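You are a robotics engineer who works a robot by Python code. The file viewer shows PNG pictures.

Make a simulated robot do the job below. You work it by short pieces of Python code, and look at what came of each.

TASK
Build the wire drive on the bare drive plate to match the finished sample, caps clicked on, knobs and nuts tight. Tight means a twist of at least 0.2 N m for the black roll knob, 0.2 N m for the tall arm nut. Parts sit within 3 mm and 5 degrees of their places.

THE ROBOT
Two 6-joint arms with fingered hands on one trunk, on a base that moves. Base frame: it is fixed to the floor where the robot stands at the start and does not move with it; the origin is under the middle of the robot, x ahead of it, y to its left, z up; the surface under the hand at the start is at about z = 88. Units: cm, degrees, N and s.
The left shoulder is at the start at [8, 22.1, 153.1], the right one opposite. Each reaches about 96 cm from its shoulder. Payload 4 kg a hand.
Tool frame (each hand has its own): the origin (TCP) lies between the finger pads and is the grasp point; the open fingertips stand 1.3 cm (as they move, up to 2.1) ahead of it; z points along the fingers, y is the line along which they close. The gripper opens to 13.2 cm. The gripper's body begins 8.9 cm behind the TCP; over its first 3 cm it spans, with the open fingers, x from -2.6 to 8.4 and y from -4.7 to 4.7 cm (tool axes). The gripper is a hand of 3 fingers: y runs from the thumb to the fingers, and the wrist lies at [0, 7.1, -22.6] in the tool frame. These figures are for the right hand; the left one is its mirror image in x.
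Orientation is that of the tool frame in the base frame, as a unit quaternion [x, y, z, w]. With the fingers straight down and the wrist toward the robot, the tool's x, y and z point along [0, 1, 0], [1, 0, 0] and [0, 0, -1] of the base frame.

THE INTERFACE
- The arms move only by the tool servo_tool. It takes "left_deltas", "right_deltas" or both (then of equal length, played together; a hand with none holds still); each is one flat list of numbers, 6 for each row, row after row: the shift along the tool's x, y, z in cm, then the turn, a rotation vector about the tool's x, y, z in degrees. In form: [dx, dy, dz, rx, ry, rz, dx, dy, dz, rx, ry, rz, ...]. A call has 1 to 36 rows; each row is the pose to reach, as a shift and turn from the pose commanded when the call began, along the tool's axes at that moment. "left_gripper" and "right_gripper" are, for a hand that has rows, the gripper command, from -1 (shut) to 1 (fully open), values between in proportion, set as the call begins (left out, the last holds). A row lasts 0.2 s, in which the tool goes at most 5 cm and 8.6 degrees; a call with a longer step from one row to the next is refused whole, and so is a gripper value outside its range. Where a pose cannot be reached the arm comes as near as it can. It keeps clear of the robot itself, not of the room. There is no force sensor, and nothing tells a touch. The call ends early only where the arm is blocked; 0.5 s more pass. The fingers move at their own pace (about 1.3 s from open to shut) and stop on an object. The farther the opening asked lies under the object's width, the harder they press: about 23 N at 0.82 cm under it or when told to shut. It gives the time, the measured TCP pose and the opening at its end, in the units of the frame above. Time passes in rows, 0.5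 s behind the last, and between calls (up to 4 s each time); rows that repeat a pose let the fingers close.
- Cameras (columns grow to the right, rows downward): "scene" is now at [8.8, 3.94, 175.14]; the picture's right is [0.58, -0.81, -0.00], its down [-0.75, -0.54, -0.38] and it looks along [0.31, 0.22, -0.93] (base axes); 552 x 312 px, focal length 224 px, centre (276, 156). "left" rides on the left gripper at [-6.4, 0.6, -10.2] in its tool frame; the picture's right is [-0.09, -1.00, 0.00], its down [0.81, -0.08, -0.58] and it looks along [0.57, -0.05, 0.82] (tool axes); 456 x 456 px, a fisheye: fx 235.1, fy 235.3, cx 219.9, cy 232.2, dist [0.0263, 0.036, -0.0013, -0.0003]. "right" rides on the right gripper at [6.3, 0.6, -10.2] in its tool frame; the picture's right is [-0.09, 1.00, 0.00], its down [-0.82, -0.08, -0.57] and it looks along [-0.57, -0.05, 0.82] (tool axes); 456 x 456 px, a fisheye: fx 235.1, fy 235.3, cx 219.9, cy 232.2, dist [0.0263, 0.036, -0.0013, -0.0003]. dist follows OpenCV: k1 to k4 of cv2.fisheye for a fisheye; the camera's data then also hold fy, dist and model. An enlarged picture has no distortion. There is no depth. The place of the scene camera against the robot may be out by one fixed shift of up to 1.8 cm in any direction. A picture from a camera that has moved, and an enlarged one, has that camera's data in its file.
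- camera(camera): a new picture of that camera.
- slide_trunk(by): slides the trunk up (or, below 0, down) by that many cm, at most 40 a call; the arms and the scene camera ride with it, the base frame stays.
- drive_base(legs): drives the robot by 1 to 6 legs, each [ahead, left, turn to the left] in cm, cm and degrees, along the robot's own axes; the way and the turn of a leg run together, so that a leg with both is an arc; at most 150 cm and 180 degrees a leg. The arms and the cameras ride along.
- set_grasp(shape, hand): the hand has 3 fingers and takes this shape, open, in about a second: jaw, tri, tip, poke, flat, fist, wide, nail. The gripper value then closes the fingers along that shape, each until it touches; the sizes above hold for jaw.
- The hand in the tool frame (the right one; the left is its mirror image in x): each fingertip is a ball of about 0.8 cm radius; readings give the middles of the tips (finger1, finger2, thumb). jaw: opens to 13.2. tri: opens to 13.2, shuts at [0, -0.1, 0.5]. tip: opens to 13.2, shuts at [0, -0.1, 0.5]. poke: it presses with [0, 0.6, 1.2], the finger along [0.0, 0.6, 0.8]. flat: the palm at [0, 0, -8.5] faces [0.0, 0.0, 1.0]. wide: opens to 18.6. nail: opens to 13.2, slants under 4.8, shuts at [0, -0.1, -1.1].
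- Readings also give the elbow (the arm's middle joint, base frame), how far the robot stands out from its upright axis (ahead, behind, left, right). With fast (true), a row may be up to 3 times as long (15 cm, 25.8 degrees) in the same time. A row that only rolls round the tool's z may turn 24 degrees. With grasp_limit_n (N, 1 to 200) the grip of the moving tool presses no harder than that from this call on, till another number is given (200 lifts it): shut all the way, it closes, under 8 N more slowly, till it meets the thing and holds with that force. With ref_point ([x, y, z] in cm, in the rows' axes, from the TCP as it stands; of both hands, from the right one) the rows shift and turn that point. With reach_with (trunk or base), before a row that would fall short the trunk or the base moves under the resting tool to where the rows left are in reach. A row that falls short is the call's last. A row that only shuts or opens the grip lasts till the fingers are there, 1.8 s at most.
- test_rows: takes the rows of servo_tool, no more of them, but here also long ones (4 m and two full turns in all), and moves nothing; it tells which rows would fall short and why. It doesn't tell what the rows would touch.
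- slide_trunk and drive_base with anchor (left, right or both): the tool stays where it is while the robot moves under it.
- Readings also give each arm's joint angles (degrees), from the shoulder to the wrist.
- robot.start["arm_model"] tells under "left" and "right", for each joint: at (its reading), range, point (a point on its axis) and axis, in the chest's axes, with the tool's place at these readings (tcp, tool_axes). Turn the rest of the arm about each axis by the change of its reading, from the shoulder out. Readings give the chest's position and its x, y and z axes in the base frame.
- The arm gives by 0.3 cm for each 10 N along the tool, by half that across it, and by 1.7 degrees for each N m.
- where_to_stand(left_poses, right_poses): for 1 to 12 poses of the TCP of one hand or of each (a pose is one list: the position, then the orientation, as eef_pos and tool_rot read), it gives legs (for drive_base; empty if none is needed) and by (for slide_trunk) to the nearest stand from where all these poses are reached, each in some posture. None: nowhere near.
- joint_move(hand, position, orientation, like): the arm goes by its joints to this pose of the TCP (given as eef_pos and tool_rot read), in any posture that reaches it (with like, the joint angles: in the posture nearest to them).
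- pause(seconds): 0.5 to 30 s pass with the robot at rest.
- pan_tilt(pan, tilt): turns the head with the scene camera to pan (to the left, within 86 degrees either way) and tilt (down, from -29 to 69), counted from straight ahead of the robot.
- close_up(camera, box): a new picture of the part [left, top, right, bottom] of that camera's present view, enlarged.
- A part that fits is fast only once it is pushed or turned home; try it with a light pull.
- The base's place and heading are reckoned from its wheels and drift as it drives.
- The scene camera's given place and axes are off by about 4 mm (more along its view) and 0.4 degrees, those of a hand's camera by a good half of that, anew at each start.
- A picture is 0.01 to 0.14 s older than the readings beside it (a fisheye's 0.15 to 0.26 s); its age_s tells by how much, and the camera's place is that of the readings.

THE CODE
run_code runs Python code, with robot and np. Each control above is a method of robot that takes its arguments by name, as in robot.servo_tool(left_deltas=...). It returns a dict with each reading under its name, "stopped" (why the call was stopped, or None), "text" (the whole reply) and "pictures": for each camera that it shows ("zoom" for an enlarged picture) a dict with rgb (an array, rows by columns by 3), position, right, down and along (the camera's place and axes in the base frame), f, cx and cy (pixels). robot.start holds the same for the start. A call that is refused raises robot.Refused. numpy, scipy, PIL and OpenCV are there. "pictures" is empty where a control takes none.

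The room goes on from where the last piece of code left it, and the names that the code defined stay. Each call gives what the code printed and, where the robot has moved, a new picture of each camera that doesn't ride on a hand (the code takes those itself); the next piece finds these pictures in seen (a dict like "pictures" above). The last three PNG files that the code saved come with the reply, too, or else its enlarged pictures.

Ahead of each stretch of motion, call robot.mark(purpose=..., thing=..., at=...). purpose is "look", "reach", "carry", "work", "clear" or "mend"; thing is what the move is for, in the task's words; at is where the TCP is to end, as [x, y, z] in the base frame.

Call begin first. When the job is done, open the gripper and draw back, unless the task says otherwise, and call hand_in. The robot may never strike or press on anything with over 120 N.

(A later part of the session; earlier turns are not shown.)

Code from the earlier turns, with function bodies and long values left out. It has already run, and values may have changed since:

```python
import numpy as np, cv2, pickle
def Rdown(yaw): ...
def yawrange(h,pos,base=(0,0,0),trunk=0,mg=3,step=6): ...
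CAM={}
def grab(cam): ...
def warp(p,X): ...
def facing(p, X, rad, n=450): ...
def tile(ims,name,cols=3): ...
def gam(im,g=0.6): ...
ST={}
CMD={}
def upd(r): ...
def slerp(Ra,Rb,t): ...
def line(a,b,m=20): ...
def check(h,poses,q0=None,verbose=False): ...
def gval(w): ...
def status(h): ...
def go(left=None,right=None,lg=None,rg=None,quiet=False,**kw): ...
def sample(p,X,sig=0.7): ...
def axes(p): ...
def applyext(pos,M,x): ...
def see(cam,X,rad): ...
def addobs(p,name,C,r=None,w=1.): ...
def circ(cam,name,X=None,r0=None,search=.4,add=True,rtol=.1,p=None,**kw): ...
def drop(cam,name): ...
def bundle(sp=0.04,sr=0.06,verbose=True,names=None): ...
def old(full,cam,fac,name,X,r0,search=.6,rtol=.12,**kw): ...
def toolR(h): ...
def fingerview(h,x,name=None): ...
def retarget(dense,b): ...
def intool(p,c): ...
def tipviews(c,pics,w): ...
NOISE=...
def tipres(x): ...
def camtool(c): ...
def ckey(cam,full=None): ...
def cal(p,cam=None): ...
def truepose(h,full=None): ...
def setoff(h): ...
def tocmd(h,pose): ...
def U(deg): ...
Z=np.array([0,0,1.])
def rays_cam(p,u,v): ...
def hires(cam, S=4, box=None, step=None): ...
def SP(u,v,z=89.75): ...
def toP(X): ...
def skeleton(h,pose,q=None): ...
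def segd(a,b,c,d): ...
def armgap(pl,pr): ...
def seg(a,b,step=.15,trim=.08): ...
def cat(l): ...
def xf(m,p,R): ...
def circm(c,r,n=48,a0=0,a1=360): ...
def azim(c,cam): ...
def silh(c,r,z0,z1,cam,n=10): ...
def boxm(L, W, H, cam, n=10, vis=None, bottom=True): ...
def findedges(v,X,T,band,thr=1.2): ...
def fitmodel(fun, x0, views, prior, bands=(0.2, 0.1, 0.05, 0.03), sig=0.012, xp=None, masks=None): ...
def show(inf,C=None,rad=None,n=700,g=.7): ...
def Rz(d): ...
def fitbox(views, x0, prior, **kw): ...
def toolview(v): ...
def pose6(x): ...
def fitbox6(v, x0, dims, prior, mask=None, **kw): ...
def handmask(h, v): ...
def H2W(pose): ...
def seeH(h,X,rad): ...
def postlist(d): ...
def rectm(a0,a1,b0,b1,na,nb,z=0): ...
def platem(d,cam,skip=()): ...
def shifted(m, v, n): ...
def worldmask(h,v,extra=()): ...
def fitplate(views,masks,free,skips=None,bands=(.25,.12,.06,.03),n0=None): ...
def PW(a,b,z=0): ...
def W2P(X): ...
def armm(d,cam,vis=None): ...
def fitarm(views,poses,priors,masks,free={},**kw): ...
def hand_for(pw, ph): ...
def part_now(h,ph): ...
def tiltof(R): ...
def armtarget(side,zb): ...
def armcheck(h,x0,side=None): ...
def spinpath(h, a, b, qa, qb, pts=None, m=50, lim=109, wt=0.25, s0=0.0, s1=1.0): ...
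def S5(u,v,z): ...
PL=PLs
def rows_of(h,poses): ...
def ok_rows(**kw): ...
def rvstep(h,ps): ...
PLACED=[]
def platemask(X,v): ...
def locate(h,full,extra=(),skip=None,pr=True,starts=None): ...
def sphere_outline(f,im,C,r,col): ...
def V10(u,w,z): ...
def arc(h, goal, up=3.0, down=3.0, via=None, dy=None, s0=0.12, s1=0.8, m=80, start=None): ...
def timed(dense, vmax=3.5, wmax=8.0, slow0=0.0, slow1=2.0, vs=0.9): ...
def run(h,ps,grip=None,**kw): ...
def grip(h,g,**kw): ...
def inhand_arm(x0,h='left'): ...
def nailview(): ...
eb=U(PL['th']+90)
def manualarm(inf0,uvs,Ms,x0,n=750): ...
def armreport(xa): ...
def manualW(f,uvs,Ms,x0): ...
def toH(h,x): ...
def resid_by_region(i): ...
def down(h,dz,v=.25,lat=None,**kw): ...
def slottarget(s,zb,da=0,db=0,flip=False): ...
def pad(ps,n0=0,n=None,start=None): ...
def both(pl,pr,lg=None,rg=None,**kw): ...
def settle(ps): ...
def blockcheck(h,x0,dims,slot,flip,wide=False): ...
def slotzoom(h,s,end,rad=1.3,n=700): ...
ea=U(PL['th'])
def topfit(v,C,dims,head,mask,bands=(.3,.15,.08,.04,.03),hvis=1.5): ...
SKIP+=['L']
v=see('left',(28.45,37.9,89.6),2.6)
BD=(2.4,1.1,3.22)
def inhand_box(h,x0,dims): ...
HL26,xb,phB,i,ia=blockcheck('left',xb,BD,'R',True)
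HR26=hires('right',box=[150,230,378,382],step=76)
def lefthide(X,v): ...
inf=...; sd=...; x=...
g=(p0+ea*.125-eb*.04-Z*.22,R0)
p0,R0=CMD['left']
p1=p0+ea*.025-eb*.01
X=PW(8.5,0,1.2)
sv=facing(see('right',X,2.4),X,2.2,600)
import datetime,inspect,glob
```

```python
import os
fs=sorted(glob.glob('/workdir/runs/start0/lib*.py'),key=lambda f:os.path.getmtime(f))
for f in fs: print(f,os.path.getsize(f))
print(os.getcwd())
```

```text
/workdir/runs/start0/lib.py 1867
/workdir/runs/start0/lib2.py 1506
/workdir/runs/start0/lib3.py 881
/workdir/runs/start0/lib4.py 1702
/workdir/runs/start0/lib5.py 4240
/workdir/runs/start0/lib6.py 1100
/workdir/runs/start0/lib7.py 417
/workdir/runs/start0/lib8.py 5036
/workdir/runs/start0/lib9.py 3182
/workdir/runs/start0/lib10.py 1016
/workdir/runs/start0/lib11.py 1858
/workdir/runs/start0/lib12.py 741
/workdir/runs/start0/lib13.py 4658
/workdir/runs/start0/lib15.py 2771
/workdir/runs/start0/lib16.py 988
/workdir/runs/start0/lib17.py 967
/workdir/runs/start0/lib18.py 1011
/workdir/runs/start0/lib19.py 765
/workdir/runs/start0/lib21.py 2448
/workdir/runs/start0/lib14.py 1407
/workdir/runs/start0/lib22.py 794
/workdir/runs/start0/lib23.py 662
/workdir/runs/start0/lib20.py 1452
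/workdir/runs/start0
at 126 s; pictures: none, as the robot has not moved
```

View /workdir/runs/start0

```text
245M	/workdir/runs/start0
564K	/workdir/runs/start0/a.png
160K	/workdir/runs/start0/b.png
628K	/workdir/runs/start0/c.png
4.0K	/workdir/runs/start0/lib.py
4.0K	/workdir/runs/start0/lib10.py
4.0K	/workdir/runs/start0/lib11.py
4.0K	/workdir/runs/start0/lib12.py
8.0K	/workdir/runs/start0/lib13.py
4.0K	/workdir/runs/start0/lib14.py
4.0K	/workdir/runs/start0/lib15.py
4.0K	/workdir/runs/start0/lib16.py
4.0K	/workdir/runs/start0/lib17.py
4.0K	/workdir/runs/start0/lib18.py
4.0K	/workdir/runs/start0/lib19.py
4.0K	/workdir/runs/start0/lib2.py
4.0K	/workdir/runs/start0/lib20.py
4.0K	/workdir/runs/start0/lib21.py
4.0K	/workdir/runs/start0/lib22.py
4.0K	/workdir/runs/start0/lib23.py
4.0K	/workdir/runs/start0/lib3.py
4.0K	/workdir/runs/start0/lib4.py
8.0K	/workdir/runs/start0/lib5.py
4.0K	/workdir/runs/start0/lib6.py
4.0K	/workdir/runs/start0/lib7.py
8.0K	/workdir/runs/start0/lib8.py
4.0K	/workdir/runs/start0/lib9.py
4.0K	/workdir/runs/start0/now.json
146M	/workdir/runs/start0/pics
4.0K	/workdir/runs/start0/pics/000_left.json
232K	/workdir/runs/start0/pics/000_left.png
4.0K	/workdir/runs/start0/pics/000_right.json
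264K	/workdir/runs/start0/pics/000_right.png
4.0K	/workdir/runs/start0/pics/000_scene.json
236K	/workdir/runs/start0/pics/000_scene.png
4.0K	/workdir/runs/start0/pics/001_scene.json
236K	/workdir/runs/start0/pics/001_scene.png
4.0K	/workdir/runs/start0/pics/002_zoom.json
248K	/workdir/runs/start0/pics/002_zoom.png
4.0K	/workdir/runs/start0/pics/003_left.json
232K	/workdir/runs/start0/pics/003_left.png
4.0K	/workdir/runs/start0/pics/004_right.json
264K	/workdir/runs/start0/pics/004_right.png
4.0K	/workdir/runs/start0/pics/005_zoom.json
244K	/workdir/runs/start0/pics/005_zoom.png
4.0K	/workdir/runs/start0/pics/006_zoom.json
208K	/workdir/runs/start0/pics/006_zoom.png
4.0K	/workdir/runs/start0/pics/007_zoom.json
212K	/workdir/runs/start0/pics/007_zoom.png
4.0K	/workdir/runs/start0/pics/008_zoom.json
212K	/workdir/runs/start0/pics/008_zoom.png
4.0K	/workdir/runs/start0/pics/009_zoom.json
220K	/workdir/runs/start0/pics/009_zoom.png
4.0K	/workdir/runs/start0/pics/010_zoom.json
208K	/workdir/runs/start0/pics/010_zoom.png
4.0K	/workdir/runs/start0/pics/011_zoom.json
228K	/workdir/runs/start0/pics/011_zoom.png
4.0K	/workdir/runs/start0/pics/012_zoom.json
252K	/workdir/runs/start0/pics/012_zoom.png
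4.0K	/workdir/runs/start0/pics/013_zoom.json
260K	/workdir/runs/start0/pics/013_zoom.png
4.0K	/workdir/runs/start0/pics/014_scene.json
236K	/workdir/runs/start0/pics/014_scene.png
4.0K	/workdir/runs/start0/pics/015_left.json
228K	/workdir/runs/start0/pics/015_left.png
4.0K	/workdir/runs/start0/pics/016_right.json
268K	/workdir/runs/start0/pics/016_right.png
4.0K	/workdir/runs/start0/pics/017_zoom.json
240K	/workdir/runs/start0/pics/017_zoom.png
4.0K	/workdir/runs/start0/pics/018_zoom.json
236K	/workdir/runs/start0/pics/018_zoom.png
4.0K	/workdir/runs/start0/pics/019_zoom.json
228K	/workdir/runs/start0/pics/019_zoom.png
4.0K	/workdir/runs/start0/pics/020_zoom.json
244K	/workdir/runs/start0/pics/020_zoom.png
4.0K	/workdir/runs/start0/pics/021_zoom.json
232K	/workdir/runs/start0/pics/021_zoom.png
4.0K	/workdir/runs/start0/pics/022_zoom.json
216K	/workdir/runs/start0/pics/022_zoom.png
4.0K	/workdir/runs/start0/pics/023_zoom.json
180K	/workdir/runs/start0/pics/023_zoom.png
4.0K	/workdir/runs/start0/pics/024_zoom.json
184K	/workdir/runs/start0/pics/024_zoom.png
4.0K	/workdir/runs/start0/pics/025_zoom.json
180K	/workdir/runs/start0/pics/025_zoom.png
4.0K	/workdir/runs/start0/pics/026_zoom.json
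172K	/workdir/runs/start0/pics/026_zoom.png
4.0K	/workdir/runs/start0/pics/027_zoom.json
180K	/workdir/runs/start0/pics/027_zoom.png
4.0K	/workdir/runs/start0/pics/028_zoom.json
168K	/workdir/runs/start0/pics/028_zoom.png
4.0K	/workdir/runs/start0/pics/029_zoom.json
240K	/workdir/runs/start0/pics/029_zoom.png
4.0K	/workdir/runs/start0/pics/030_zoom.json
200K	/workdir/runs/start0/pics/030_zoom.png
4.0K	/workdir/runs/start0/pics/031_zoom.json
204K	/workdir/runs/start0/pics/031_zoom.png
4.0K	/workdir/runs/start0/pics/032_zoom.json
216K	/workdir/runs/start0/pics/032_zoom.png
4.0K	/workdir/runs/start0/pics/033_zoom.json
216K	/workdir/runs/start0/pics/033_zoom.png
4.0K	/workdir/runs/start0/pics/034_zoom.json
248K	/workdir/runs/start0/pics/034_zoom.png
4.0K	/workdir/runs/start0/pics/035_zoom.json
208K	/workdir/runs/start0/pics/035_zoom.png
4.0K	/workdir/runs/start0/pics/036_zoom.json
204K	/workdir/runs/start0/pics/036_zoom.png
4.0K	/workdir/runs/start0/pics/037_zoom.json
204K	/workdir/runs/start0/pics/037_zoom.png
4.0K	/workdir/runs/start0/pics/038_zoom.json
204K	/workdir/runs/start0/pics/038_zoom.png
4.0K	/workdir/runs/start0/pics/039_zoom.json
212K	/workdir/runs/start0/pics/039_zoom.png
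4.0K	/workdir/runs/start0/pics/040_zoom.json
212K	/workdir/runs/start0/pics/040_zoom.png
4.0K	/workdir/runs/start0/pics/041_zoom.json
228K	/workdir/runs/start0/pics/041_zoom.png
4.0K	/workdir/runs/start0/pics/042_zoom.json
224K	/workdir/runs/start0/pics/042_zoom.png
4.0K	/workdir/runs/start0/pics/043_zoom.json
252K	/workdir/runs/start0/pics/043_zoom.png
4.0K	/workdir/runs/start0/pics/044_zoom.json
252K	/workdir/runs/start0/pics/044_zoom.png
4.0K	/workdir/runs/start0/pics/045_zoom.json
224K	/workdir/runs/start0/pics/045_zoom.png
4.0K	/workdir/runs/start0/pics/046_zoom.json
220K	/workdir/runs/start0/pics/046_zoom.png
4.0K	/workdir/runs/start0/pics/047_zoom.json
196K	/workdir/runs/start0/pics/047_zoom.png
4.0K	/workdir/runs/start0/pics/048_zoom.json
168K	/workdir/runs/start0/pics/048_zoom.png
4.0K	/workdir/runs/start0/pics/049_zoom.json
184K	/workdir/runs/start0/pics/049_zoom.png
4.0K	/workdir/runs/start0/pics/050_zoom.json
244K	/workdir/runs/start0/pics/050_zoom.png
4.0K	/workdir/runs/start0/pics/052_scene.json
236K	/workdir/runs/start0/pics/052_scene.png
4.0K	/workdir/runs/start0/pics/054_scene.json
236K	/workdir/runs/start0/pics/054_scene.png
4.0K	/workdir/runs/start0/pics/056_scene.json
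236K	/workdir/runs/start0/pics/056_scene.png
4.0K	/workdir/runs/start0/pics/058_scene.json
236K	/workdir/runs/start0/pics/058_scene.png
4.0K	/workdir/runs/start0/pics/060_scene.json
236K	/workdir/runs/start0/pics/060_scene.png
4.0K	/workdir/runs/start0/pics/063_scene.json
232K	/workdir/runs/start0/pics/063_scene.png
4.0K	/workdir/runs/start0/pics/064_left.json
236K	/workdir/runs/start0/pics/064_left.png
4.0K	/workdir/runs/start0/pics/065_right.json
252K	/workdir/runs/start0/pics/065_right.png
4.0K	/workdir/runs/start0/pics/066_scene.json
232K	/workdir/runs/start0/pics/066_scene.png
4.0K	/workdir/runs/start0/pics/067_left.json
232K	/workdir/runs/start0/pics/067_left.png
4.0K	/workdir/runs/start0/pics/068_zoom.json
232K	/workdir/runs/start0/pics/068_zoom.png
4.0K	/workdir/runs/start0/pics/069_zoom.json
232K	/workdir/runs/start0/pics/069_zoom.png
4.0K	/workdir/runs/start0/pics/070_zoom.json
208K	/workdir/runs/start0/pics/070_zoom.png
4.0K	/workdir/runs/start0/pics/071_zoom.json
204K	/workdir/runs/start0/pics/071_zoom.png
4.0K	/workdir/runs/start0/pics/072_zoom.json
208K	/workdir/runs/start0/pics/072_zoom.png
4.0K	/workdir/runs/start0/pics/073_zoom.json
216K	/workdir/runs/start0/pics/073_zoom.png
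4.0K	/workdir/runs/start0/pics/074_zoom.json
212K	/workdir/runs/start0/pics/074_zoom.png
4.0K	/workdir/runs/start0/pics/075_zoom.json
212K	/workdir/runs/start0/pics/075_zoom.png
4.0K	/workdir/runs/start0/pics/076_zoom.json
240K	/workdir/runs/start0/pics/076_zoom.png
4.0K	/workdir/runs/start0/pics/077_zoom.json
208K	/workdir/runs/start0/pics/077_zoom.png
4.0K	/workdir/runs/start0/pics/078_zoom.json
176K	/workdir/runs/start0/pics/078_zoom.png
4.0K	/workdir/runs/start0/pics/079_zoom.json
180K	/workdir/runs/start0/pics/079_zoom.png
4.0K	/workdir/runs/start0/pics/080_zoom.json
180K	/workdir/runs/start0/pics/080_zoom.png
4.0K	/workdir/runs/start0/pics/081_zoom.json
184K	/workdir/runs/start0/pics/081_zoom.png
< truncated lines 184-1170 >
256K	/workdir/runs/start0/pics/653_right.png
4.0K	/workdir/runs/start0/pics/654_zoom.json
212K	/workdir/runs/start0/pics/654_zoom.png
4.0K	/workdir/runs/start0/pics/655_zoom.json
212K	/workdir/runs/start0/pics/655_zoom.png
4.0K	/workdir/runs/start0/pics/656_zoom.json
208K	/workdir/runs/start0/pics/656_zoom.png
4.0K	/workdir/runs/start0/pics/657_zoom.json
228K	/workdir/runs/start0/pics/657_zoom.png
4.0K	/workdir/runs/start0/pics/658_zoom.json
208K	/workdir/runs/start0/pics/658_zoom.png
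4.0K	/workdir/runs/start0/pics/659_zoom.json
224K	/workdir/runs/start0/pics/659_zoom.png
4.0K	/workdir/runs/start0/pics/660_zoom.json
224K	/workdir/runs/start0/pics/660_zoom.png
4.0K	/workdir/runs/start0/pics/661_zoom.json
220K	/workdir/runs/start0/pics/661_zoom.png
4.0K	/workdir/runs/start0/pics/662_zoom.json
224K	/workdir/runs/start0/pics/662_zoom.png
4.0K	/workdir/runs/start0/pics/663_zoom.json
216K	/workdir/runs/start0/pics/663_zoom.png
4.0K	/workdir/runs/start0/pics/664_zoom.json
224K	/workdir/runs/start0/pics/664_zoom.png
4.0K	/workdir/runs/start0/pics/665_zoom.json
256K	/workdir/runs/start0/pics/665_zoom.png
4.0K	/workdir/runs/start0/pics/666_zoom.json
224K	/workdir/runs/start0/pics/666_zoom.png
4.0K	/workdir/runs/start0/pics/667_zoom.json
204K	/workdir/runs/start0/pics/667_zoom.png
4.0K	/workdir/runs/start0/pics/668_scene.json
224K	/workdir/runs/start0/pics/668_scene.png
4.0K	/workdir/runs/start0/pics/672_scene.json
224K	/workdir/runs/start0/pics/672_scene.png
4.0K	/workdir/runs/start0/pics/673_right.json
256K	/workdir/runs/start0/pics/673_right.png
4.0K	/workdir/runs/start0/pics/674_zoom.json
208K	/workdir/runs/start0/pics/674_zoom.png
4.0K	/workdir/runs/start0/pics/675_zoom.json
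212K	/workdir/runs/start0/pics/675_zoom.png
4.0K	/workdir/runs/start0/pics/676_zoom.json
208K	/workdir/runs/start0/pics/676_zoom.png
4.0K	/workdir/runs/start0/pics/677_zoom.json
224K	/workdir/runs/start0/pics/677_zoom.png
4.0K	/workdir/runs/start0/pics/678_zoom.json
204K	/workdir/runs/start0/pics/678_zoom.png
4.0K	/workdir/runs/start0/pics/679_zoom.json
228K	/workdir/runs/start0/pics/679_zoom.png
4.0K	/workdir/runs/start0/pics/680_zoom.json
220K	/workdir/runs/start0/pics/680_zoom.png
4.0K	/workdir/runs/start0/pics/681_zoom.json
220K	/workdir/runs/start0/pics/681_zoom.png
4.0K	/workdir/runs/start0/pics/682_zoom.json
224K	/workdir/runs/start0/pics/682_zoom.png
4.0K	/workdir/runs/start0/pics/683_zoom.json
216K	/workdir/runs/start0/pics/683_zoom.png
4.0K	/workdir/runs/start0/pics/684_zoom.json
216K	/workdir/runs/start0/pics/684_zoom.png
4.0K	/workdir/runs/start0/pics/685_zoom.json
256K	/workdir/runs/start0/pics/685_zoom.png
4.0K	/workdir/runs/start0/pics/686_zoom.json
232K	/workdir/runs/start0/pics/686_zoom.png
4.0K	/workdir/runs/start0/pics/687_left.json
252K	/workdir/runs/start0/pics/687_left.png
4.0K	/workdir/runs/start0/pics/688_zoom.json
196K	/workdir/runs/start0/pics/688_zoom.png
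4.0K	/workdir/runs/start0/pics/690_scene.json
224K	/workdir/runs/start0/pics/690_scene.png
4.0K	/workdir/runs/start0/pics/691_left.json
252K	/workdir/runs/start0/pics/691_left.png
4.0K	/workdir/runs/start0/pics/692_zoom.json
204K	/workdir/runs/start0/pics/692_zoom.png
4.0K	/workdir/runs/start0/pics/696_left.json
244K	/workdir/runs/start0/pics/696_left.png
4.0K	/workdir/runs/start0/pics/697_zoom.json
212K	/workdir/runs/start0/pics/697_zoom.png
4.0K	/workdir/runs/start0/pics/698_scene.json
228K	/workdir/runs/start0/pics/698_scene.png
4.0K	/workdir/runs/start0/pics/701_left.json
236K	/workdir/runs/start0/pics/701_left.png
4.0K	/workdir/runs/start0/pics/702_zoom.json
228K	/workdir/runs/start0/pics/702_zoom.png
4.0K	/workdir/runs/start0/pics/703_zoom.json
212K	/workdir/runs/start0/pics/703_zoom.png
4.0K	/workdir/runs/start0/pics/704_zoom.json
212K	/workdir/runs/start0/pics/704_zoom.png
4.0K	/workdir/runs/start0/pics/705_zoom.json
204K	/workdir/runs/start0/pics/705_zoom.png
4.0K	/workdir/runs/start0/pics/706_zoom.json
236K	/workdir/runs/start0/pics/706_zoom.png
4.0K	/workdir/runs/start0/pics/707_zoom.json
216K	/workdir/runs/start0/pics/707_zoom.png
4.0K	/workdir/runs/start0/pics/708_zoom.json
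220K	/workdir/runs/start0/pics/708_zoom.png
4.0K	/workdir/runs/start0/pics/709_zoom.json
216K	/workdir/runs/start0/pics/709_zoom.png
4.0K	/workdir/runs/start0/pics/710_zoom.json
236K	/workdir/runs/start0/pics/710_zoom.png
4.0K	/workdir/runs/start0/pics/711_zoom.json
208K	/workdir/runs/start0/pics/711_zoom.png
4.0K	/workdir/runs/start0/pics/712_zoom.json
208K	/workdir/runs/start0/pics/712_zoom.png
4.0K	/workdir/runs/start0/pics/713_zoom.json
220K	/workdir/runs/start0/pics/713_zoom.png
4.0K	/workdir/runs/start0/pics/714_zoom.json
216K	/workdir/runs/start0/pics/714_zoom.png
4.0K	/workdir/runs/start0/pics/715_scene.json
228K	/workdir/runs/start0/pics/715_scene.png
4.0K	/workdir/runs/start0/pics/718_left.json
240K	/workdir/runs/start0/pics/718_left.png
4.0K	/workdir/runs/start0/pics/719_zoom.json
228K	/workdir/runs/start0/pics/719_zoom.png
4.0K	/workdir/runs/start0/pics/720_zoom.json
208K	/workdir/runs/start0/pics/720_zoom.png
4.0K	/workdir/runs/start0/pics/721_zoom.json
212K	/workdir/runs/start0/pics/721_zoom.png
4.0K	/workdir/runs/start0/pics/722_zoom.json
208K	/workdir/runs/start0/pics/722_zoom.png
4.0K	/workdir/runs/start0/pics/723_zoom.json
236K	/workdir/runs/start0/pics/723_zoom.png
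4.0K	/workdir/runs/start0/pics/724_zoom.json
216K	/workdir/runs/start0/pics/724_zoom.png
4.0K	/workdir/runs/start0/pics/725_zoom.json
216K	/workdir/runs/start0/pics/725_zoom.png
4.0K	/workdir/runs/start0/pics/726_zoom.json
212K	/workdir/runs/start0/pics/726_zoom.png
4.0K	/workdir/runs/start0/pics/727_zoom.json
232K	/workdir/runs/start0/pics/727_zoom.png
4.0K	/workdir/runs/start0/pics/728_zoom.json
208K	/workdir/runs/start0/pics/728_zoom.png
4.0K	/workdir/runs/start0/pics/729_zoom.json
208K	/workdir/runs/start0/pics/729_zoom.png
4.0K	/workdir/runs/start0/pics/730_zoom.json
220K	/workdir/runs/start0/pics/730_zoom.png
4.0K	/workdir/runs/start0/pics/731_zoom.json
220K	/workdir/runs/start0/pics/731_zoom.png
4.0K	/workdir/runs/start0/pics/732_right.json
256K	/workdir/runs/start0/pics/732_right.png
4.0K	/workdir/runs/start0/pics/733_zoom.json
228K	/workdir/runs/start0/pics/733_zoom.png
4.0K	/workdir/runs/start0/pics/734_zoom.json
208K	/workdir/runs/start0/pics/734_zoom.png
4.0K	/workdir/runs/start0/pics/735_scene.json
228K	/workdir/runs/start0/pics/735_scene.png
4.0K	/workdir/runs/start0/pics/736_right.json
252K	/workdir/runs/start0/pics/736_right.png
4.0K	/workdir/runs/start0/pics/737_zoom.json
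192K	/workdir/runs/start0/pics/737_zoom.png
4.0K	/workdir/runs/start0/pics/738_zoom.json
220K	/workdir/runs/start0/pics/738_zoom.png
4.0K	/workdir/runs/start0/pics/739_zoom.json
228K	/workdir/runs/start0/pics/739_zoom.png
4.0K	/workdir/runs/start0/pics/740_zoom.json
248K	/workdir/runs/start0/pics/740_zoom.png
4.0K	/workdir/runs/start0/pics/741_zoom.json
248K	/workdir/runs/start0/pics/741_zoom.png
4.0K	/workdir/runs/start0/pics/742_zoom.json
224K	/workdir/runs/start0/pics/742_zoom.png
4.0K	/workdir/runs/start0/pics/743_zoom.json
232K	/workdir/runs/start0/pics/743_zoom.png
4.0K	/workdir/runs/start0/pics/744_zoom.json
220K	/workdir/runs/start0/pics/744_zoom.png
4.0K	/workdir/runs/start0/pics/747_left.json
240K	/workdir/runs/start0/pics/747_left.png
4.0K	/workdir/runs/start0/pics/748_right.json
252K	/workdir/runs/start0/pics/748_right.png
4.0K	/workdir/runs/start0/pics/749_zoom.json
232K	/workdir/runs/start0/pics/749_zoom.png
4.0K	/workdir/runs/start0/pics/750_zoom.json
208K	/workdir/runs/start0/pics/750_zoom.png
4.0K	/workdir/runs/start0/pics/751_scene.json
228K	/workdir/runs/start0/pics/751_scene.png
4.0K	/workdir/runs/start0/pics/754_left.json
236K	/workdir/runs/start0/pics/754_left.png
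4.0K	/workdir/runs/start0/pics/755_right.json
252K	/workdir/runs/start0/pics/755_right.png
4.0K	/workdir/runs/start0/pics/756_zoom.json
228K	/workdir/runs/start0/pics/756_zoom.png
4.0K	/workdir/runs/start0/pics/757_zoom.json
208K	/workdir/runs/start0/pics/757_zoom.png
4.0K	/workdir/runs/start0/pics/758_scene.json
228K	/workdir/runs/start0/pics/758_scene.png
0	/workdir/runs/start0/printed.txt
```

```python
status('left');status('right');print(ST['left_fingertips'])
grab('left');grab('right')
a=see('left',PW(7.6,0,1.5),3.5);b=see('right',PW(7.6,0,1.5),4)
tile([gam(facing(a,PW(7.6,0,1.5),3.2,600),.7),gam(facing(b,PW(7.6,0,1.5),3.5,600),.7)],'a.png',2)
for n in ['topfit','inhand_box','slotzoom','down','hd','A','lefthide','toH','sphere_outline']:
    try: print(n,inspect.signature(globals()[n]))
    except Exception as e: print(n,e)
print(BD,PLACED,SKIP)
```

```text
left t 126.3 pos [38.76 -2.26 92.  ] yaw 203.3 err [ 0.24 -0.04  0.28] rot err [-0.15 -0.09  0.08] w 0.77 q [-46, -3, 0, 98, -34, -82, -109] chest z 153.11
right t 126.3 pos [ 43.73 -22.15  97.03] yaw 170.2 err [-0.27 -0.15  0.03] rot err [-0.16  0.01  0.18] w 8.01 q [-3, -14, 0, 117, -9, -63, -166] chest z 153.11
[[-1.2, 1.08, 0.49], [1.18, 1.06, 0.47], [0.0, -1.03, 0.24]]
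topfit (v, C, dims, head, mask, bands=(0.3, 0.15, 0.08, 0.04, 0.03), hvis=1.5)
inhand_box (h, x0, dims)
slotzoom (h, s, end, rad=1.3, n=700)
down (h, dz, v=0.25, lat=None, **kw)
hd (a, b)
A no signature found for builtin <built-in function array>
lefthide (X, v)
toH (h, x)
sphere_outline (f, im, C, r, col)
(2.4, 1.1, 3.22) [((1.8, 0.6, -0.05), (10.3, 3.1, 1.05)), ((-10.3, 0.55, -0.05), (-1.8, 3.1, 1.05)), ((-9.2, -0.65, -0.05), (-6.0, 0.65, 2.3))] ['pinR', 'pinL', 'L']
at 126 s; pictures: a.png
```

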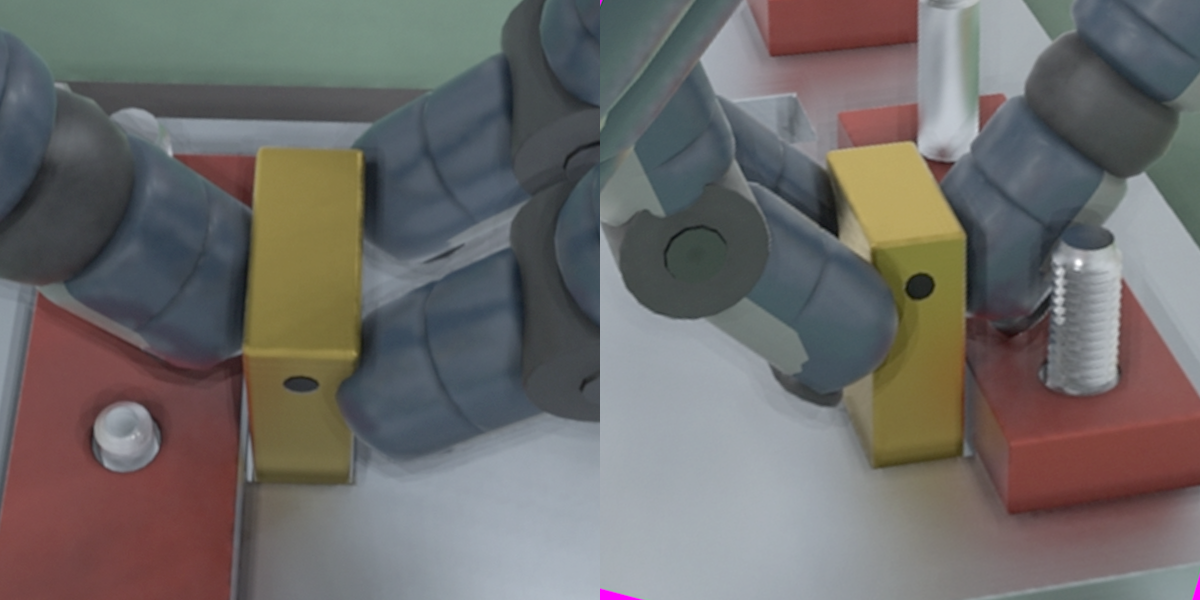

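```python
robot.mark(purpose='clear',thing='brass guide',at=list(CMD['left'][0]+Z*.3))
p,R=CMD['left']
go(left=[(p,R),(p+Z*.1,R),(p+Z*.2,R),(p+Z*.3,R),(p+Z*.3,R)],lg=gval(2.05))
print(ST['left_fingertips'])
grab('left');grab('right')
a=see('left',PW(7.6,0,1.5),3.5);b=see('right',PW(7.6,0,1.5),4)
tile([gam(facing(a,PW(7.6,0,1.5),3.2,600),.7),gam(facing(b,PW(7.6,0,1.5),3.5,600),.7)],'a.png',2)
try:
    r=topfit(a,PW(7.6,0,2.2),BD,PL['th'],worldmask('left',a));print(r[0] if isinstance(r,tuple) else r)
except Exception as e: print(e)
```

```text
left t 128.6 pos [38.57 -2.37 92.34] yaw 203.3 err [ 0.05 -0.15  0.32] rot err [-0.05 -0.16  0.08] w 2.04 q [-46, -3, 0, 99, -34, -82, -110] chest z 153.1
[[-1.26, 1.78, 0.55], [1.16, 1.8, 0.58], [-0.07, -2.14, 0.53]]
[ 38.76  -2.18  91.87 291.97   0.32   0.61]
at 129 s; pictures: scene, a.png
```

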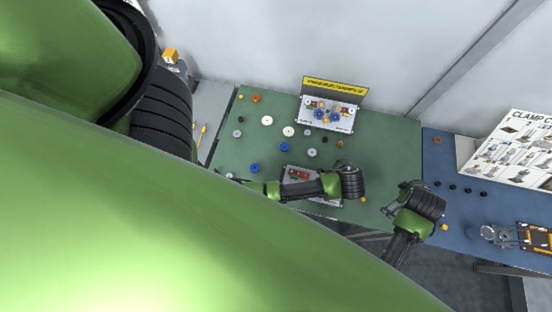

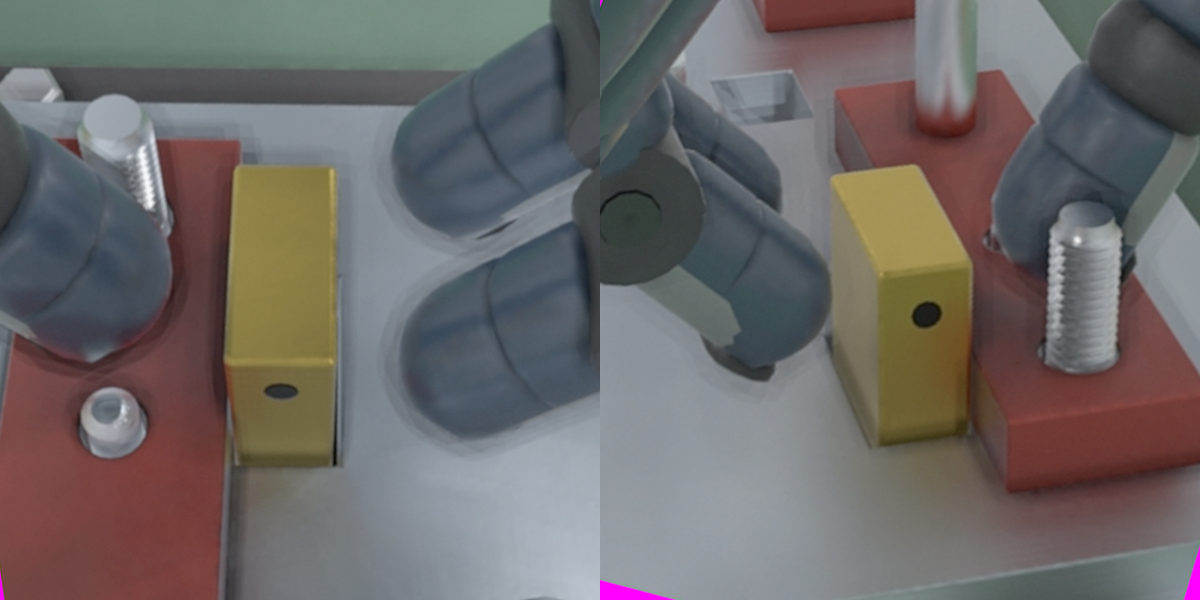

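```python
PLACED.append(((6.3,-.65,-.05),(8.9,.65,2.3)));SKIP+=['R']
print(yawrange('left',(17,38.2,90.7),trunk=5.4,mg=1,step=2),yawrange('left',(17,38.2,94),trunk=5.4,mg=1,step=2),yawrange('left',(17,38.2,97),trunk=5.4,mg=1,step=2))
robot.mark(purpose='clear',thing='brass guide',at=list(CMD['left'][0]+Z*5.4))
def trunk(dz):
    z0=ST['chest position'][2];r=robot.slide_trunk(by=dz);upd(r);d=ST['chest position'][2]-z0
    print('trunk',round(d,2),r['stopped'])
    for h in CMD: CMD[h]=(CMD[h][0]+Z*dz,CMD[h][1]);status(h)
trunk(5.4)
```

```text
[(244, 370), (470, 596)] [(244, 358), (482, 596)] [(244, 348), (492, 596)]
trunk 5.38 None
left t 129.7 pos [38.57 -2.36 97.48] yaw 203.2 err [ 0.05 -0.14  0.06] rot err [-0.02  0.1  -0.02] w 2.11 q [-46, -3, 0, 99, -34, -82, -109] chest z 158.48
right t 129.7 pos [ 43.72 -22.12 102.35] yaw 170.2 err [-0.28 -0.12 -0.05] rot err [-0.16  0.01  0.18] w 8.01 q [-3, -14, 0, 117, -9, -63, -166] chest z 158.48
at 130 s; pictures: scene
```

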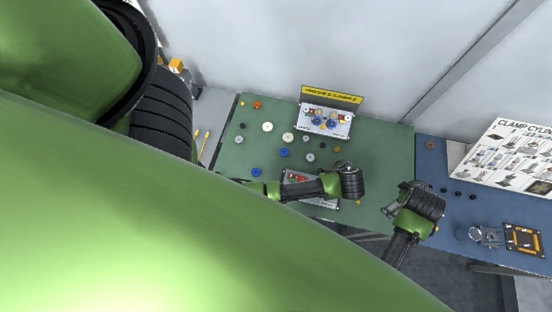

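```python
G=np.array([17.0,38.2,0])
goal=(G+Z*93.3,Rdown(358))
d=arc('left',goal,up=0,down=2.5,dy=155)
# turn along with the bearing so that the wrist stays in range
def reyaw(d,f):
    return [(p,Rdown(f(i/(len(d)-1),p))) for i,(p,R) in enumerate(d)]
azL=lambda p:np.degrees(np.arctan2(p[1]-22.1,p[0]-8))
azR=lambda p:np.degrees(np.arctan2(p[1]+22.1,p[0]-8))
r0=203.2-azL(d[0][0]);r1=358-azL(goal[0])
d=arc('left',goal,up=0,down=2.5,dy=155,via=[(33,32,96.5)])
d2=reyaw(d,lambda t,p:azL(p)+r0+(r1-r0)*t**1.3);d2[0]=d[0]
ps=settle(timed(d2,slow1=1.))
m,Q=check('left',ps,verbose=True);print(len(ps),m,ok_rows(left=ps[:36]))
```

```text
[38.35 -1.16 97.39] 205 tilt 0 [ -47.   -4.    0.  100.  -38.  -83. -108.] 32
[38.04  0.78 97.34] 208 tilt 0 [ -46.   -6.    0.  102.  -38.  -84. -106.] 31
[37.6   3.5  97.26] 213 tilt 0 [ -43.   -9.    0.  104.  -39.  -85. -104.] 30
[37.05  6.86 97.17] 220 tilt 0 [ -39.  -11.    0.  106.  -39.  -87. -102.] 28
[36.52 10.2  97.08] 228 tilt 0 [-35. -14.   0. 108. -39. -89. -98.] 26
[36.03 13.24 97.  ] 236 tilt 0 [-31. -15.   0. 109. -40. -91. -95.] 24
[35.57 16.05 96.93] 244 tilt 0 [-26. -16.   0. 110. -40. -93. -93.] 22
[35.15 18.7  96.86] 251 tilt 0 [-22. -17.   0. 111. -40. -95. -90.] 20
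[34.74 21.21 96.79] 259 tilt 0 [-17. -18.   0. 111. -40. -96. -88.] 19
[34.35 23.65 96.72] 267 tilt 0 [-11. -18.   0. 111. -40. -98. -85.] 17
[33.96 26.03 96.66] 275 tilt 0 [  -6.  -17.    0.  110.  -40. -100.  -83.] 15
[33.57 28.38 96.6 ] 283 tilt 0 [  -1.  -17.    0.  110.  -39. -102.  -81.] 13
[32.76 30.6  96.52] 291 tilt 0 [   4.  -16.    0.  109.  -39. -103.  -79.] 12
[31.16 32.4  96.43] 299 tilt 0 [   9.  -17.    0.  110.  -39. -105.  -76.] 10
[28.91 33.59 96.32] 307 tilt 0 [  13.  -19.    0.  111.  -38. -107.  -73.] 8
[26.61 34.48 96.22] 315 tilt 0 [  18.  -20.    0.  112.  -37. -109.  -70.] 6
[24.49 35.3  96.13] 323 tilt 0 [  22.  -21.    0.  113.  -36. -110.  -67.] 5
[22.52 36.06 96.04] 331 tilt 0 [  27.  -22.    0.  113.  -35. -112.  -64.] 3
[20.66 36.78 95.96] 339 tilt 0 [  32.  -23.    0.  113.  -34. -113.  -61.] 2
[18.9  37.46 95.8 ] 347 tilt 0 [  38.  -24.    0.  113.  -33. -114.  -59.] 1
[17.3  38.09 95.28] 354 tilt 0 [  43.  -24.    0.  113.  -32. -114.  -56.] 1
[17.   38.2  94.19] 357 tilt 0 [  44.  -23.    0.  111.  -31. -114.  -54.] 1
[17.   38.2  93.48] 358 tilt 0 [  45.  -23.    0.  109.  -31. -113.  -52.] 2
[17.  38.2 93.3] 358 tilt 0 [  45.  -23.    0.  109.  -31. -113.  -52.] 2
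[17.  38.2 93.3] 358 tilt 0 [  45.  -23.    0.  109.  -31. -113.  -52.] 2
25 0.7120139842353979 True
at 130 s; pictures: scene
```

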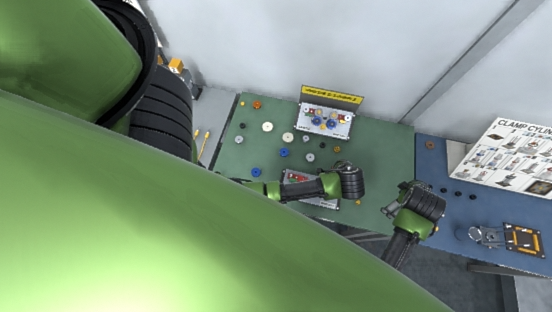

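```python
best=None
for via in (None,[(28,26,96)],[(31,30,96)]):
    d=arc('left',goal,up=0,down=1.5,dy=155,via=via)
    d2=reyaw(d,lambda t,p:azL(p)+r0+(r1-r0)*t**1.6);d2[0]=d[0]
    ps=settle(timed(d2,slow1=1.));m,Q=check('left',ps);print(via,len(ps),m)
    if m>.8 and best is None: best=ps
ps=best
robot.mark(purpose='reach',thing='black guide',at=list(G+Z*90.9))
run('left',ps,gval(3.6))
grab('left');setoff('left')
v=see('left',G+Z*89.6,3.2)
x,sd,inf=fitbox([v],[17,38.2,87.9,92.5,1.4,1.1,3.22],[.5,.5,.25,8,.02,.02,.02],masks=[worldmask('left',v)],bands=(.4,.25,.12,.06,.03));print(x,sd)
tile([show(inf[0],g=.5),gam(CAM['left'])],'a.png',2)
```

```text
None 26 1.6731517765336292
[(28, 26, 96)] 25 1.6508875155717675
[(31, 30, 96)] 25 1.6205254444677735
left hand would fall short: row 19, 20, 21, 22, 23, 24, 25, 26 (row 19: the arm would meet the robot's body; short by 1.0 cm and 5.0 degrees; another posture of the arm reaches the last pose; with reach_with the robot looks for a place from which the rows are in reach)
left fingertips at the last pose, as now bent (base frame): [[18.7, 36.8, 93.0], [18.8, 39.2, 93.0], [15.1, 38.2, 93.1]]
Traceback (most recent call last):
  File "code143", line 9, in <module>
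    run('left',ps,gval(3.6))
    ~~~^^^^^^^^^^^^^^^^^^^^^
RuntimeError: not in reach
at 130 s; pictures: scene
```

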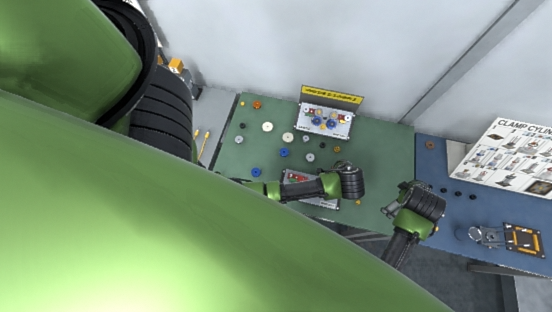

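```python
best=None
for via in ([(28,26,96)],[(31,30,96)],[(33,32,96)]):
    d=arc('left',goal,up=0,down=1.5,dy=155,via=via)
    d2=reyaw(d,lambda t,p:azL(p)+r0+(r1-r0)*t**1.6);d2[0]=d[0]
    ps=settle(timed(d2,slow1=1.));m,Q=check('left',ps)
    if m>.8 and ok_rows(left=ps): best=ps;print(via);break
ps=best
run('left',ps,gval(3.6))
grab('left');setoff('left')
v=see('left',G+Z*89.6,3.2)
x,sd,inf=fitbox([v],[17,38.2,87.9,92.5,1.4,1.1,3.22],[.5,.5,.25,8,.02,.02,.02],masks=[worldmask('left',v)],bands=(.4,.25,.12,.06,.03));print(x,sd)
tile([show(inf[0],g=.5),gam(CAM['left'])],'a.png',2)
```

```text
left hand would fall short: row 18, 19, 20, 21, 22, 23, 24, 25 (row 18: the arm would meet the robot's body; short by 0.8 cm and 4.0 degrees; another posture of the arm reaches the last pose; with reach_with the robot looks for a place from which the rows are in reach)
left fingertips at the last pose, as now bent (base frame): [[18.7, 36.8, 93.0], [18.8, 39.2, 93.0], [15.1, 38.2, 93.1]]
[(31, 30, 96)]
left t 135.2 pos [16.95 38.16 93.59] yaw 357.7 err [-0.05 -0.04  0.29] rot err [-0.16  0.   -0.27] w 3.62 q [45, -23, 0, 109, -30, -112, -52] chest z 158.38
   rows 25 tips [[-1.26, 2.6, 0.49], [1.21, 2.52, 0.5], [-0.02, -2.75, 0.41]]
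left true-cmd [-0.12 -0.12  0.3 ] [-0.06 -0.   -0.27]
[16.97 38.5  87.93 93.28  1.4   1.1   3.22] [0.   0.05 0.1  0.47 0.02 0.01 0.02]
at 135 s; pictures: scene, a.png
```

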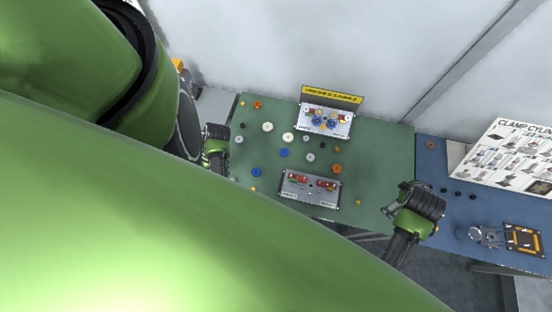

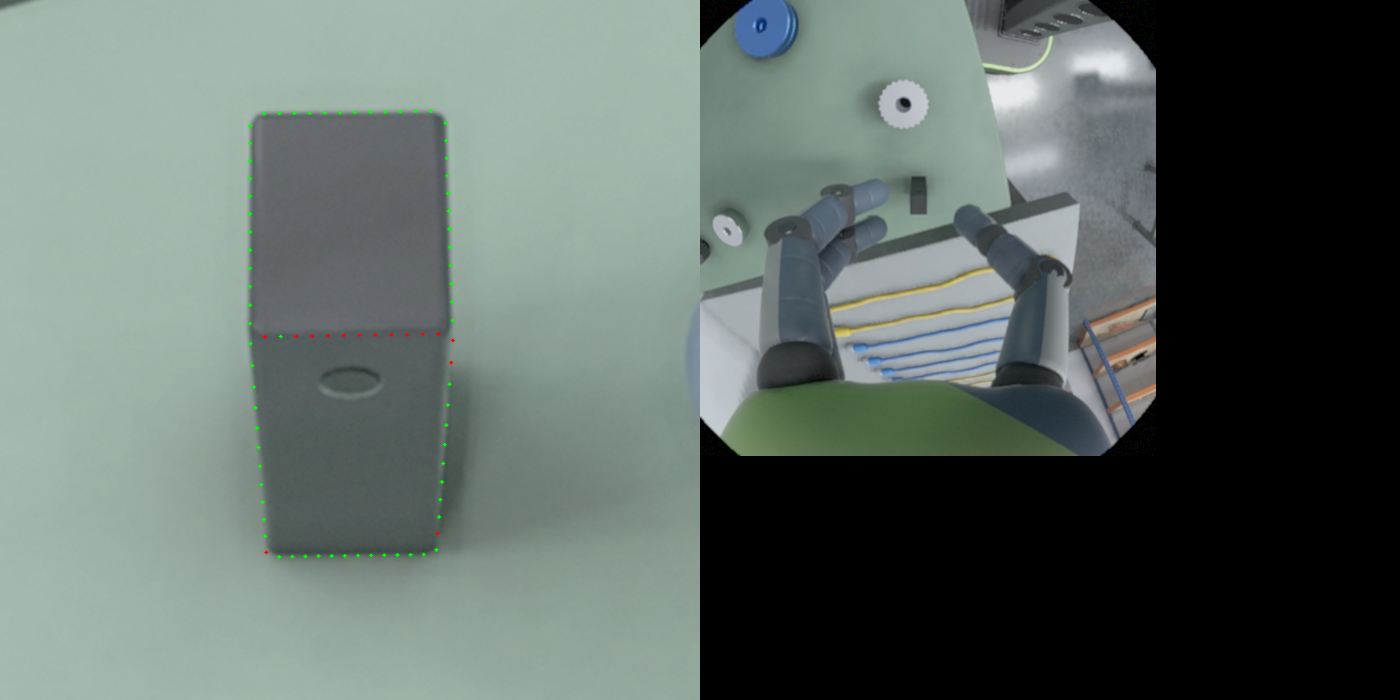

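```python
G=np.array([16.93,38.46,0])
g=tocmd('left',(G+Z*90.85,Rdown(3.2)))
d=line(CMD['left'],(g[0]+Z*1.2,slerp(CMD['left'][1],g[1],.8)),10)+line((g[0]+Z*1.2,slerp(CMD['left'][1],g[1],.8)),g,10)[1:]
ps=settle(timed(d,vs=.7,slow1=3.));print(check('left',ps)[0],len(ps))
run('left',ps)
grab('left');setoff('left')
v=see('left',G+Z*89.6,3.2)
x,sd,inf=fitbox([v],[16.97,38.5,87.9,93.3,1.4,1.1,3.22],[.5,.5,.25,8,.02,.02,.02],masks=[worldmask('left',v)],bands=(.25,.12,.06,.03));print(x,sd)
p,R=H2W(truepose('left'));print('in H',(x[:3]+Z*3.22-p)@R)
tile([show(inf[0],rad=3,g=.5)],'a.png',2)
```

```text
2.172622938949303 6
left t 136.7 pos [17.25 38.55 90.7 ] yaw 3.6 err [ 0.2  -0.04  0.15] rot err [ 0.03 -0.08  0.09] w 3.62 q [46, -21, 0, 102, -28, -110, -46] chest z 158.38
   rows 6 tips [[-1.26, 2.6, 0.49], [1.21, 2.52, 0.5], [-0.02, -2.75, 0.41]]
left true-cmd [-0.12 -0.14  0.12] [ 0.03 -0.07  0.09]
[16.94 38.51 87.78 93.77  1.39  1.09  3.22] [0.01 0.05 0.08 0.52 0.02 0.01 0.02]
in H [-0.07  0.02  0.32]
at 137 s; pictures: scene, a.png
```

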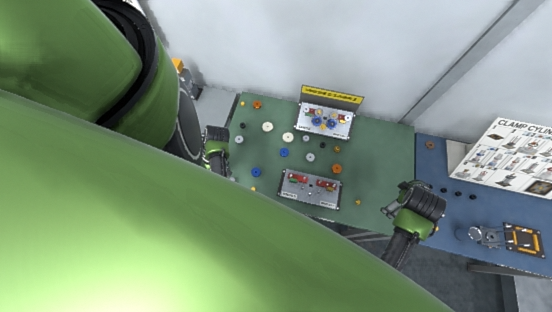

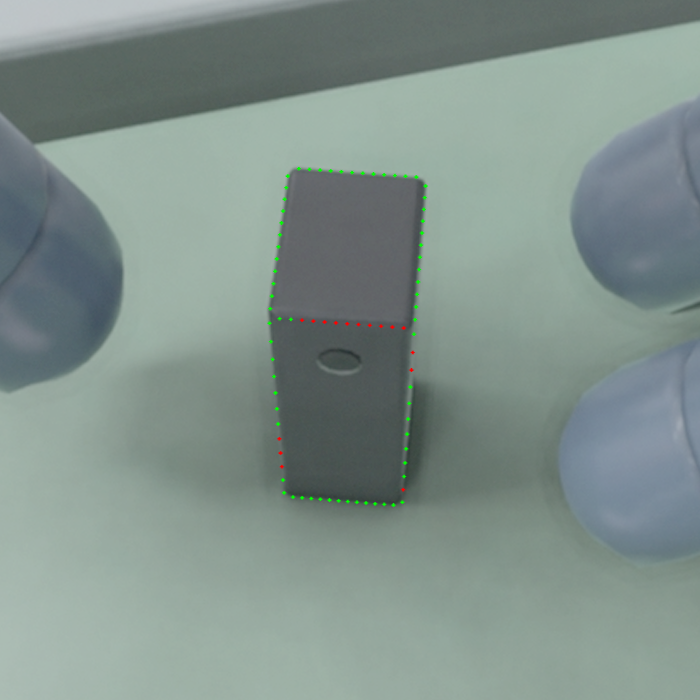

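```python
grip('left',-1,grasp_limit_n=11)
go(left=[CMD['left']]);print(ST['left_fingertips'])
grab('left')
BK=(1.4,1.1,3.22)
vH=seeH('left',(0,0,-1.3),2.7)
x,sd,inf=fitbox6(vH,[-.05,0.02,.32,0,0,0],BK,[.5,.5,.1,5,8,5],handmask('left',vH),bands=(.3,.2,.1,.05,.03));print(x,sd)
tile([show(inf[0],rad=2.6,g=.5)],'a.png',2)
```

```text
left t 138.5 pos [17.12 38.64 90.75] yaw 3.6 err [0.07 0.05 0.2 ] rot err [-0.14 -0.08  0.18] w 0.58 q [47, -21, 0, 103, -28, -110, -46] chest z 158.37
   tips [[-1.18, 1.2, 0.58], [1.18, 1.0, 0.36], [-0.01, -0.91, 0.28]]
left t 138.9 pos [17.12 38.64 90.76] yaw 3.6 err [0.07 0.05 0.21] rot err [-0.14 -0.08  0.18] w 0.47 q [47, -21, 0, 103, -28, -110, -46] chest z 158.38
[[-1.18, 1.1, 0.62], [1.17, 0.9, 0.44], [-0.01, -0.91, 0.28]]
[ -0.01   0.46   0.3  -18.47  -6.29   2.31] [0.04 0.01 0.07 0.93 0.37 0.27]
at 139 s; pictures: scene, a.png
```

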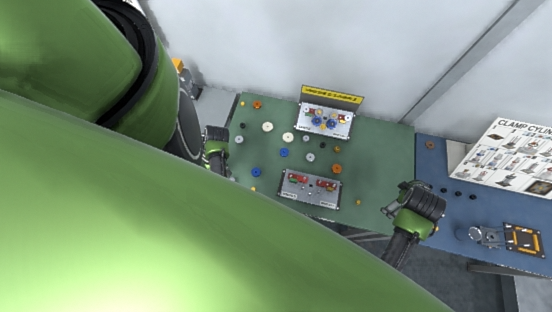

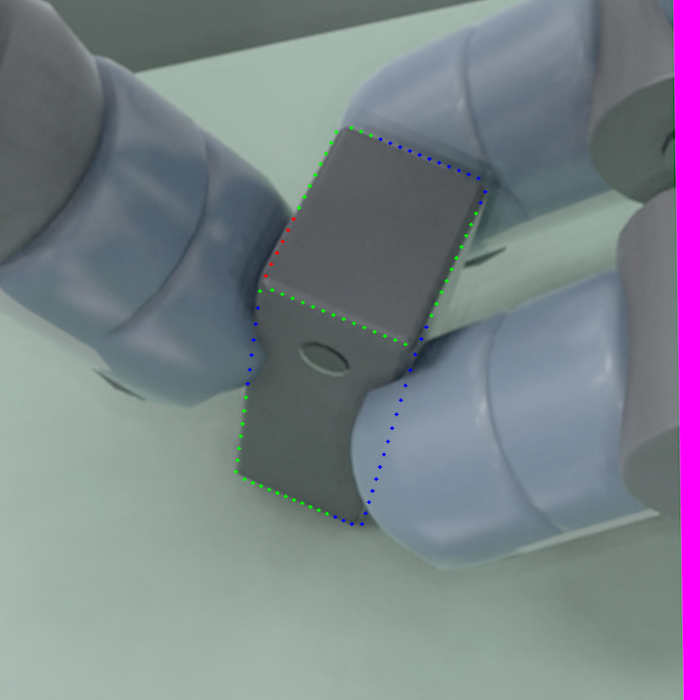

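```python
r=robot.pause(seconds=.5);upd(r);status('left');print(ST['left_fingertips'])
grab('left')
vH=seeH('left',(0,0,-1.3),2.9)
x,sd,inf=fitbox6(vH,x,BK,[.5,.5,.1,5,8,5],handmask('left',vH),bands=(.3,.2,.1,.05,.03));print(x,sd)
tile([show(inf[0],rad=2.6,g=.5)],'a.png',2)
```

```text
left t 139.4 pos [17.12 38.64 90.76] yaw 3.6 err [0.07 0.05 0.21] rot err [-0.14 -0.08  0.18] w 0.44 q [47, -21, 0, 103, -28, -110, -46] chest z 158.38
[[-1.18, 1.1, 0.62], [1.22, 0.82, 0.3], [-0.01, -0.91, 0.28]]
[  0.01   0.46   0.3  -20.04  -7.1    2.88] [0.04 0.01 0.07 0.65 0.28 0.27]
at 139 s; pictures: scene, a.png
```

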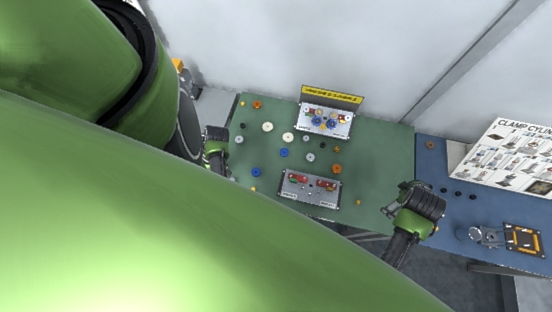

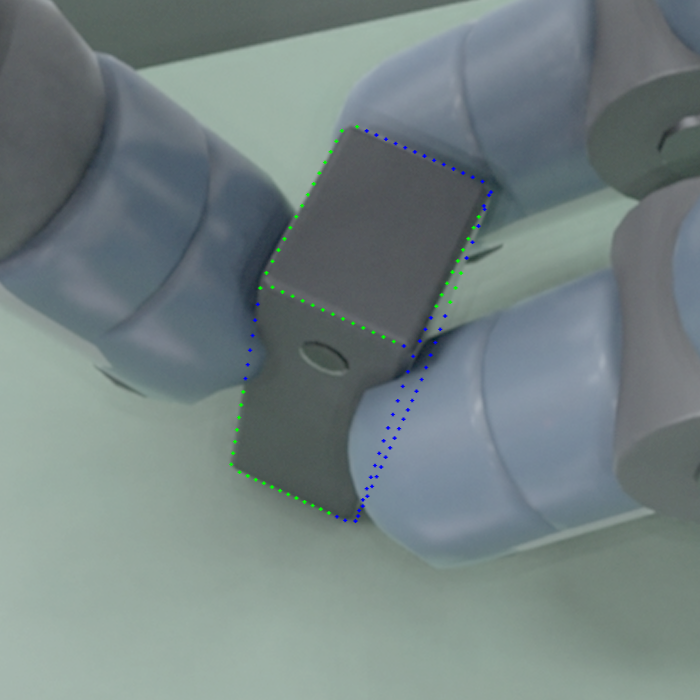

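```python
robot.mark(purpose='carry',thing='black guide',at=list(PW(0,0,2.4)))
p,R=CMD['left']
ps=settle(timed(line((p,R),(p+Z*2.0,Rz(-3)@R)),vs=.6,slow0=2));print(len(ps))
run('left',ps)
grab('left')
vH=seeH('left',(0,0,-1.3),2.9)
x,sd,inf=fitbox6(vH,x,BK,[.5,.5,.1,5,8,5],handmask('left',vH),bands=(.3,.2,.1,.05,.03));print(x,sd)
tile([show(inf[0],rad=2.6,g=.5)],'a.png',2)
```

```text
6
left t 141.2 pos [17.1  38.55 92.67] yaw 0.6 err [ 0.05 -0.04  0.12] rot err [-0.06  0.16  0.18] w 0.46 q [46, -22, 0, 107, -30, -112, -50] chest z 158.38
   rows 6 tips [[-1.18, 1.1, 0.62], [1.22, 0.82, 0.3], [-0.01, -0.91, 0.28]]
[  0.02   0.45   0.31 -20.74  -6.89   2.72] [0.04 0.01 0.07 0.66 0.29 0.26]
at 141 s; pictures: scene, a.png
```

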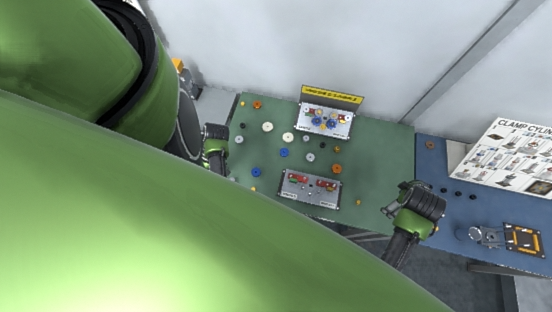

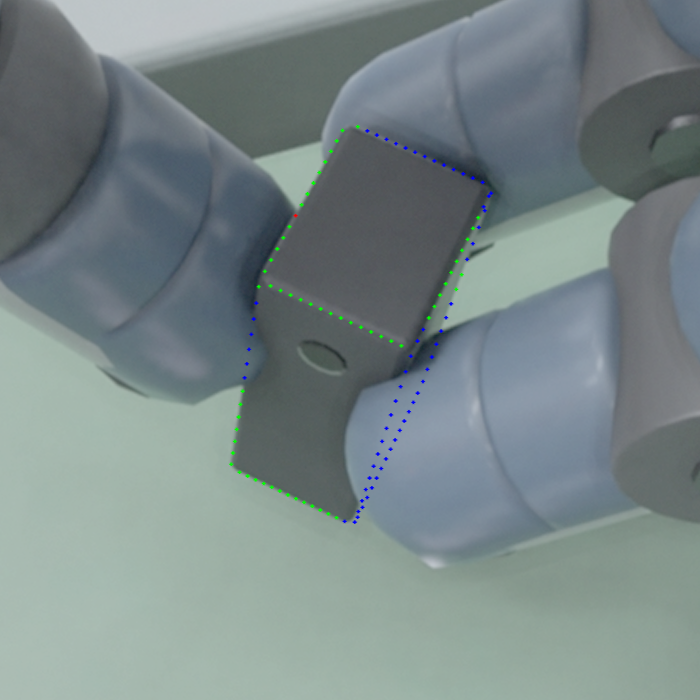

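```python
xBK=x.copy()
Hh=hires('left');vH=toolview(cal(Hh))
# side plane views at the planes of the joint caps
def sideview(vH,x0,half=6.5,zc=3.,n=780):
    g=np.linspace(-half,half,n);X=np.zeros((n,n,3));X[...,0]=x0;X[...,1]=g[None,:];X[...,2]=zc-g[:,None]
    im=gam(warp(vH,X),.7).copy()
    for k in range(-6,7):
        u=int((k+half)/2/half*(n-1));cv2.line(im,(u,0),(u,n),(255,255,0),1);cv2.putText(im,str(k),(u+2,12),0,.4,(255,0,0),1)
    for k in range(-3,10):
        v_=int((zc-k+half)/2/half*(n-1));cv2.line(im,(0,v_),(n,v_),(255,255,0),1);cv2.putText(im,str(k),(2,v_-2),0,.4,(255,0,0),1)
    return im
tile([sideview(vH,2.2),sideview(vH,1.0)],'a.png',2)
print(vH['position'])
```

```text
[ 6.65  0.65 10.55]
at 141 s; pictures: a.png
```

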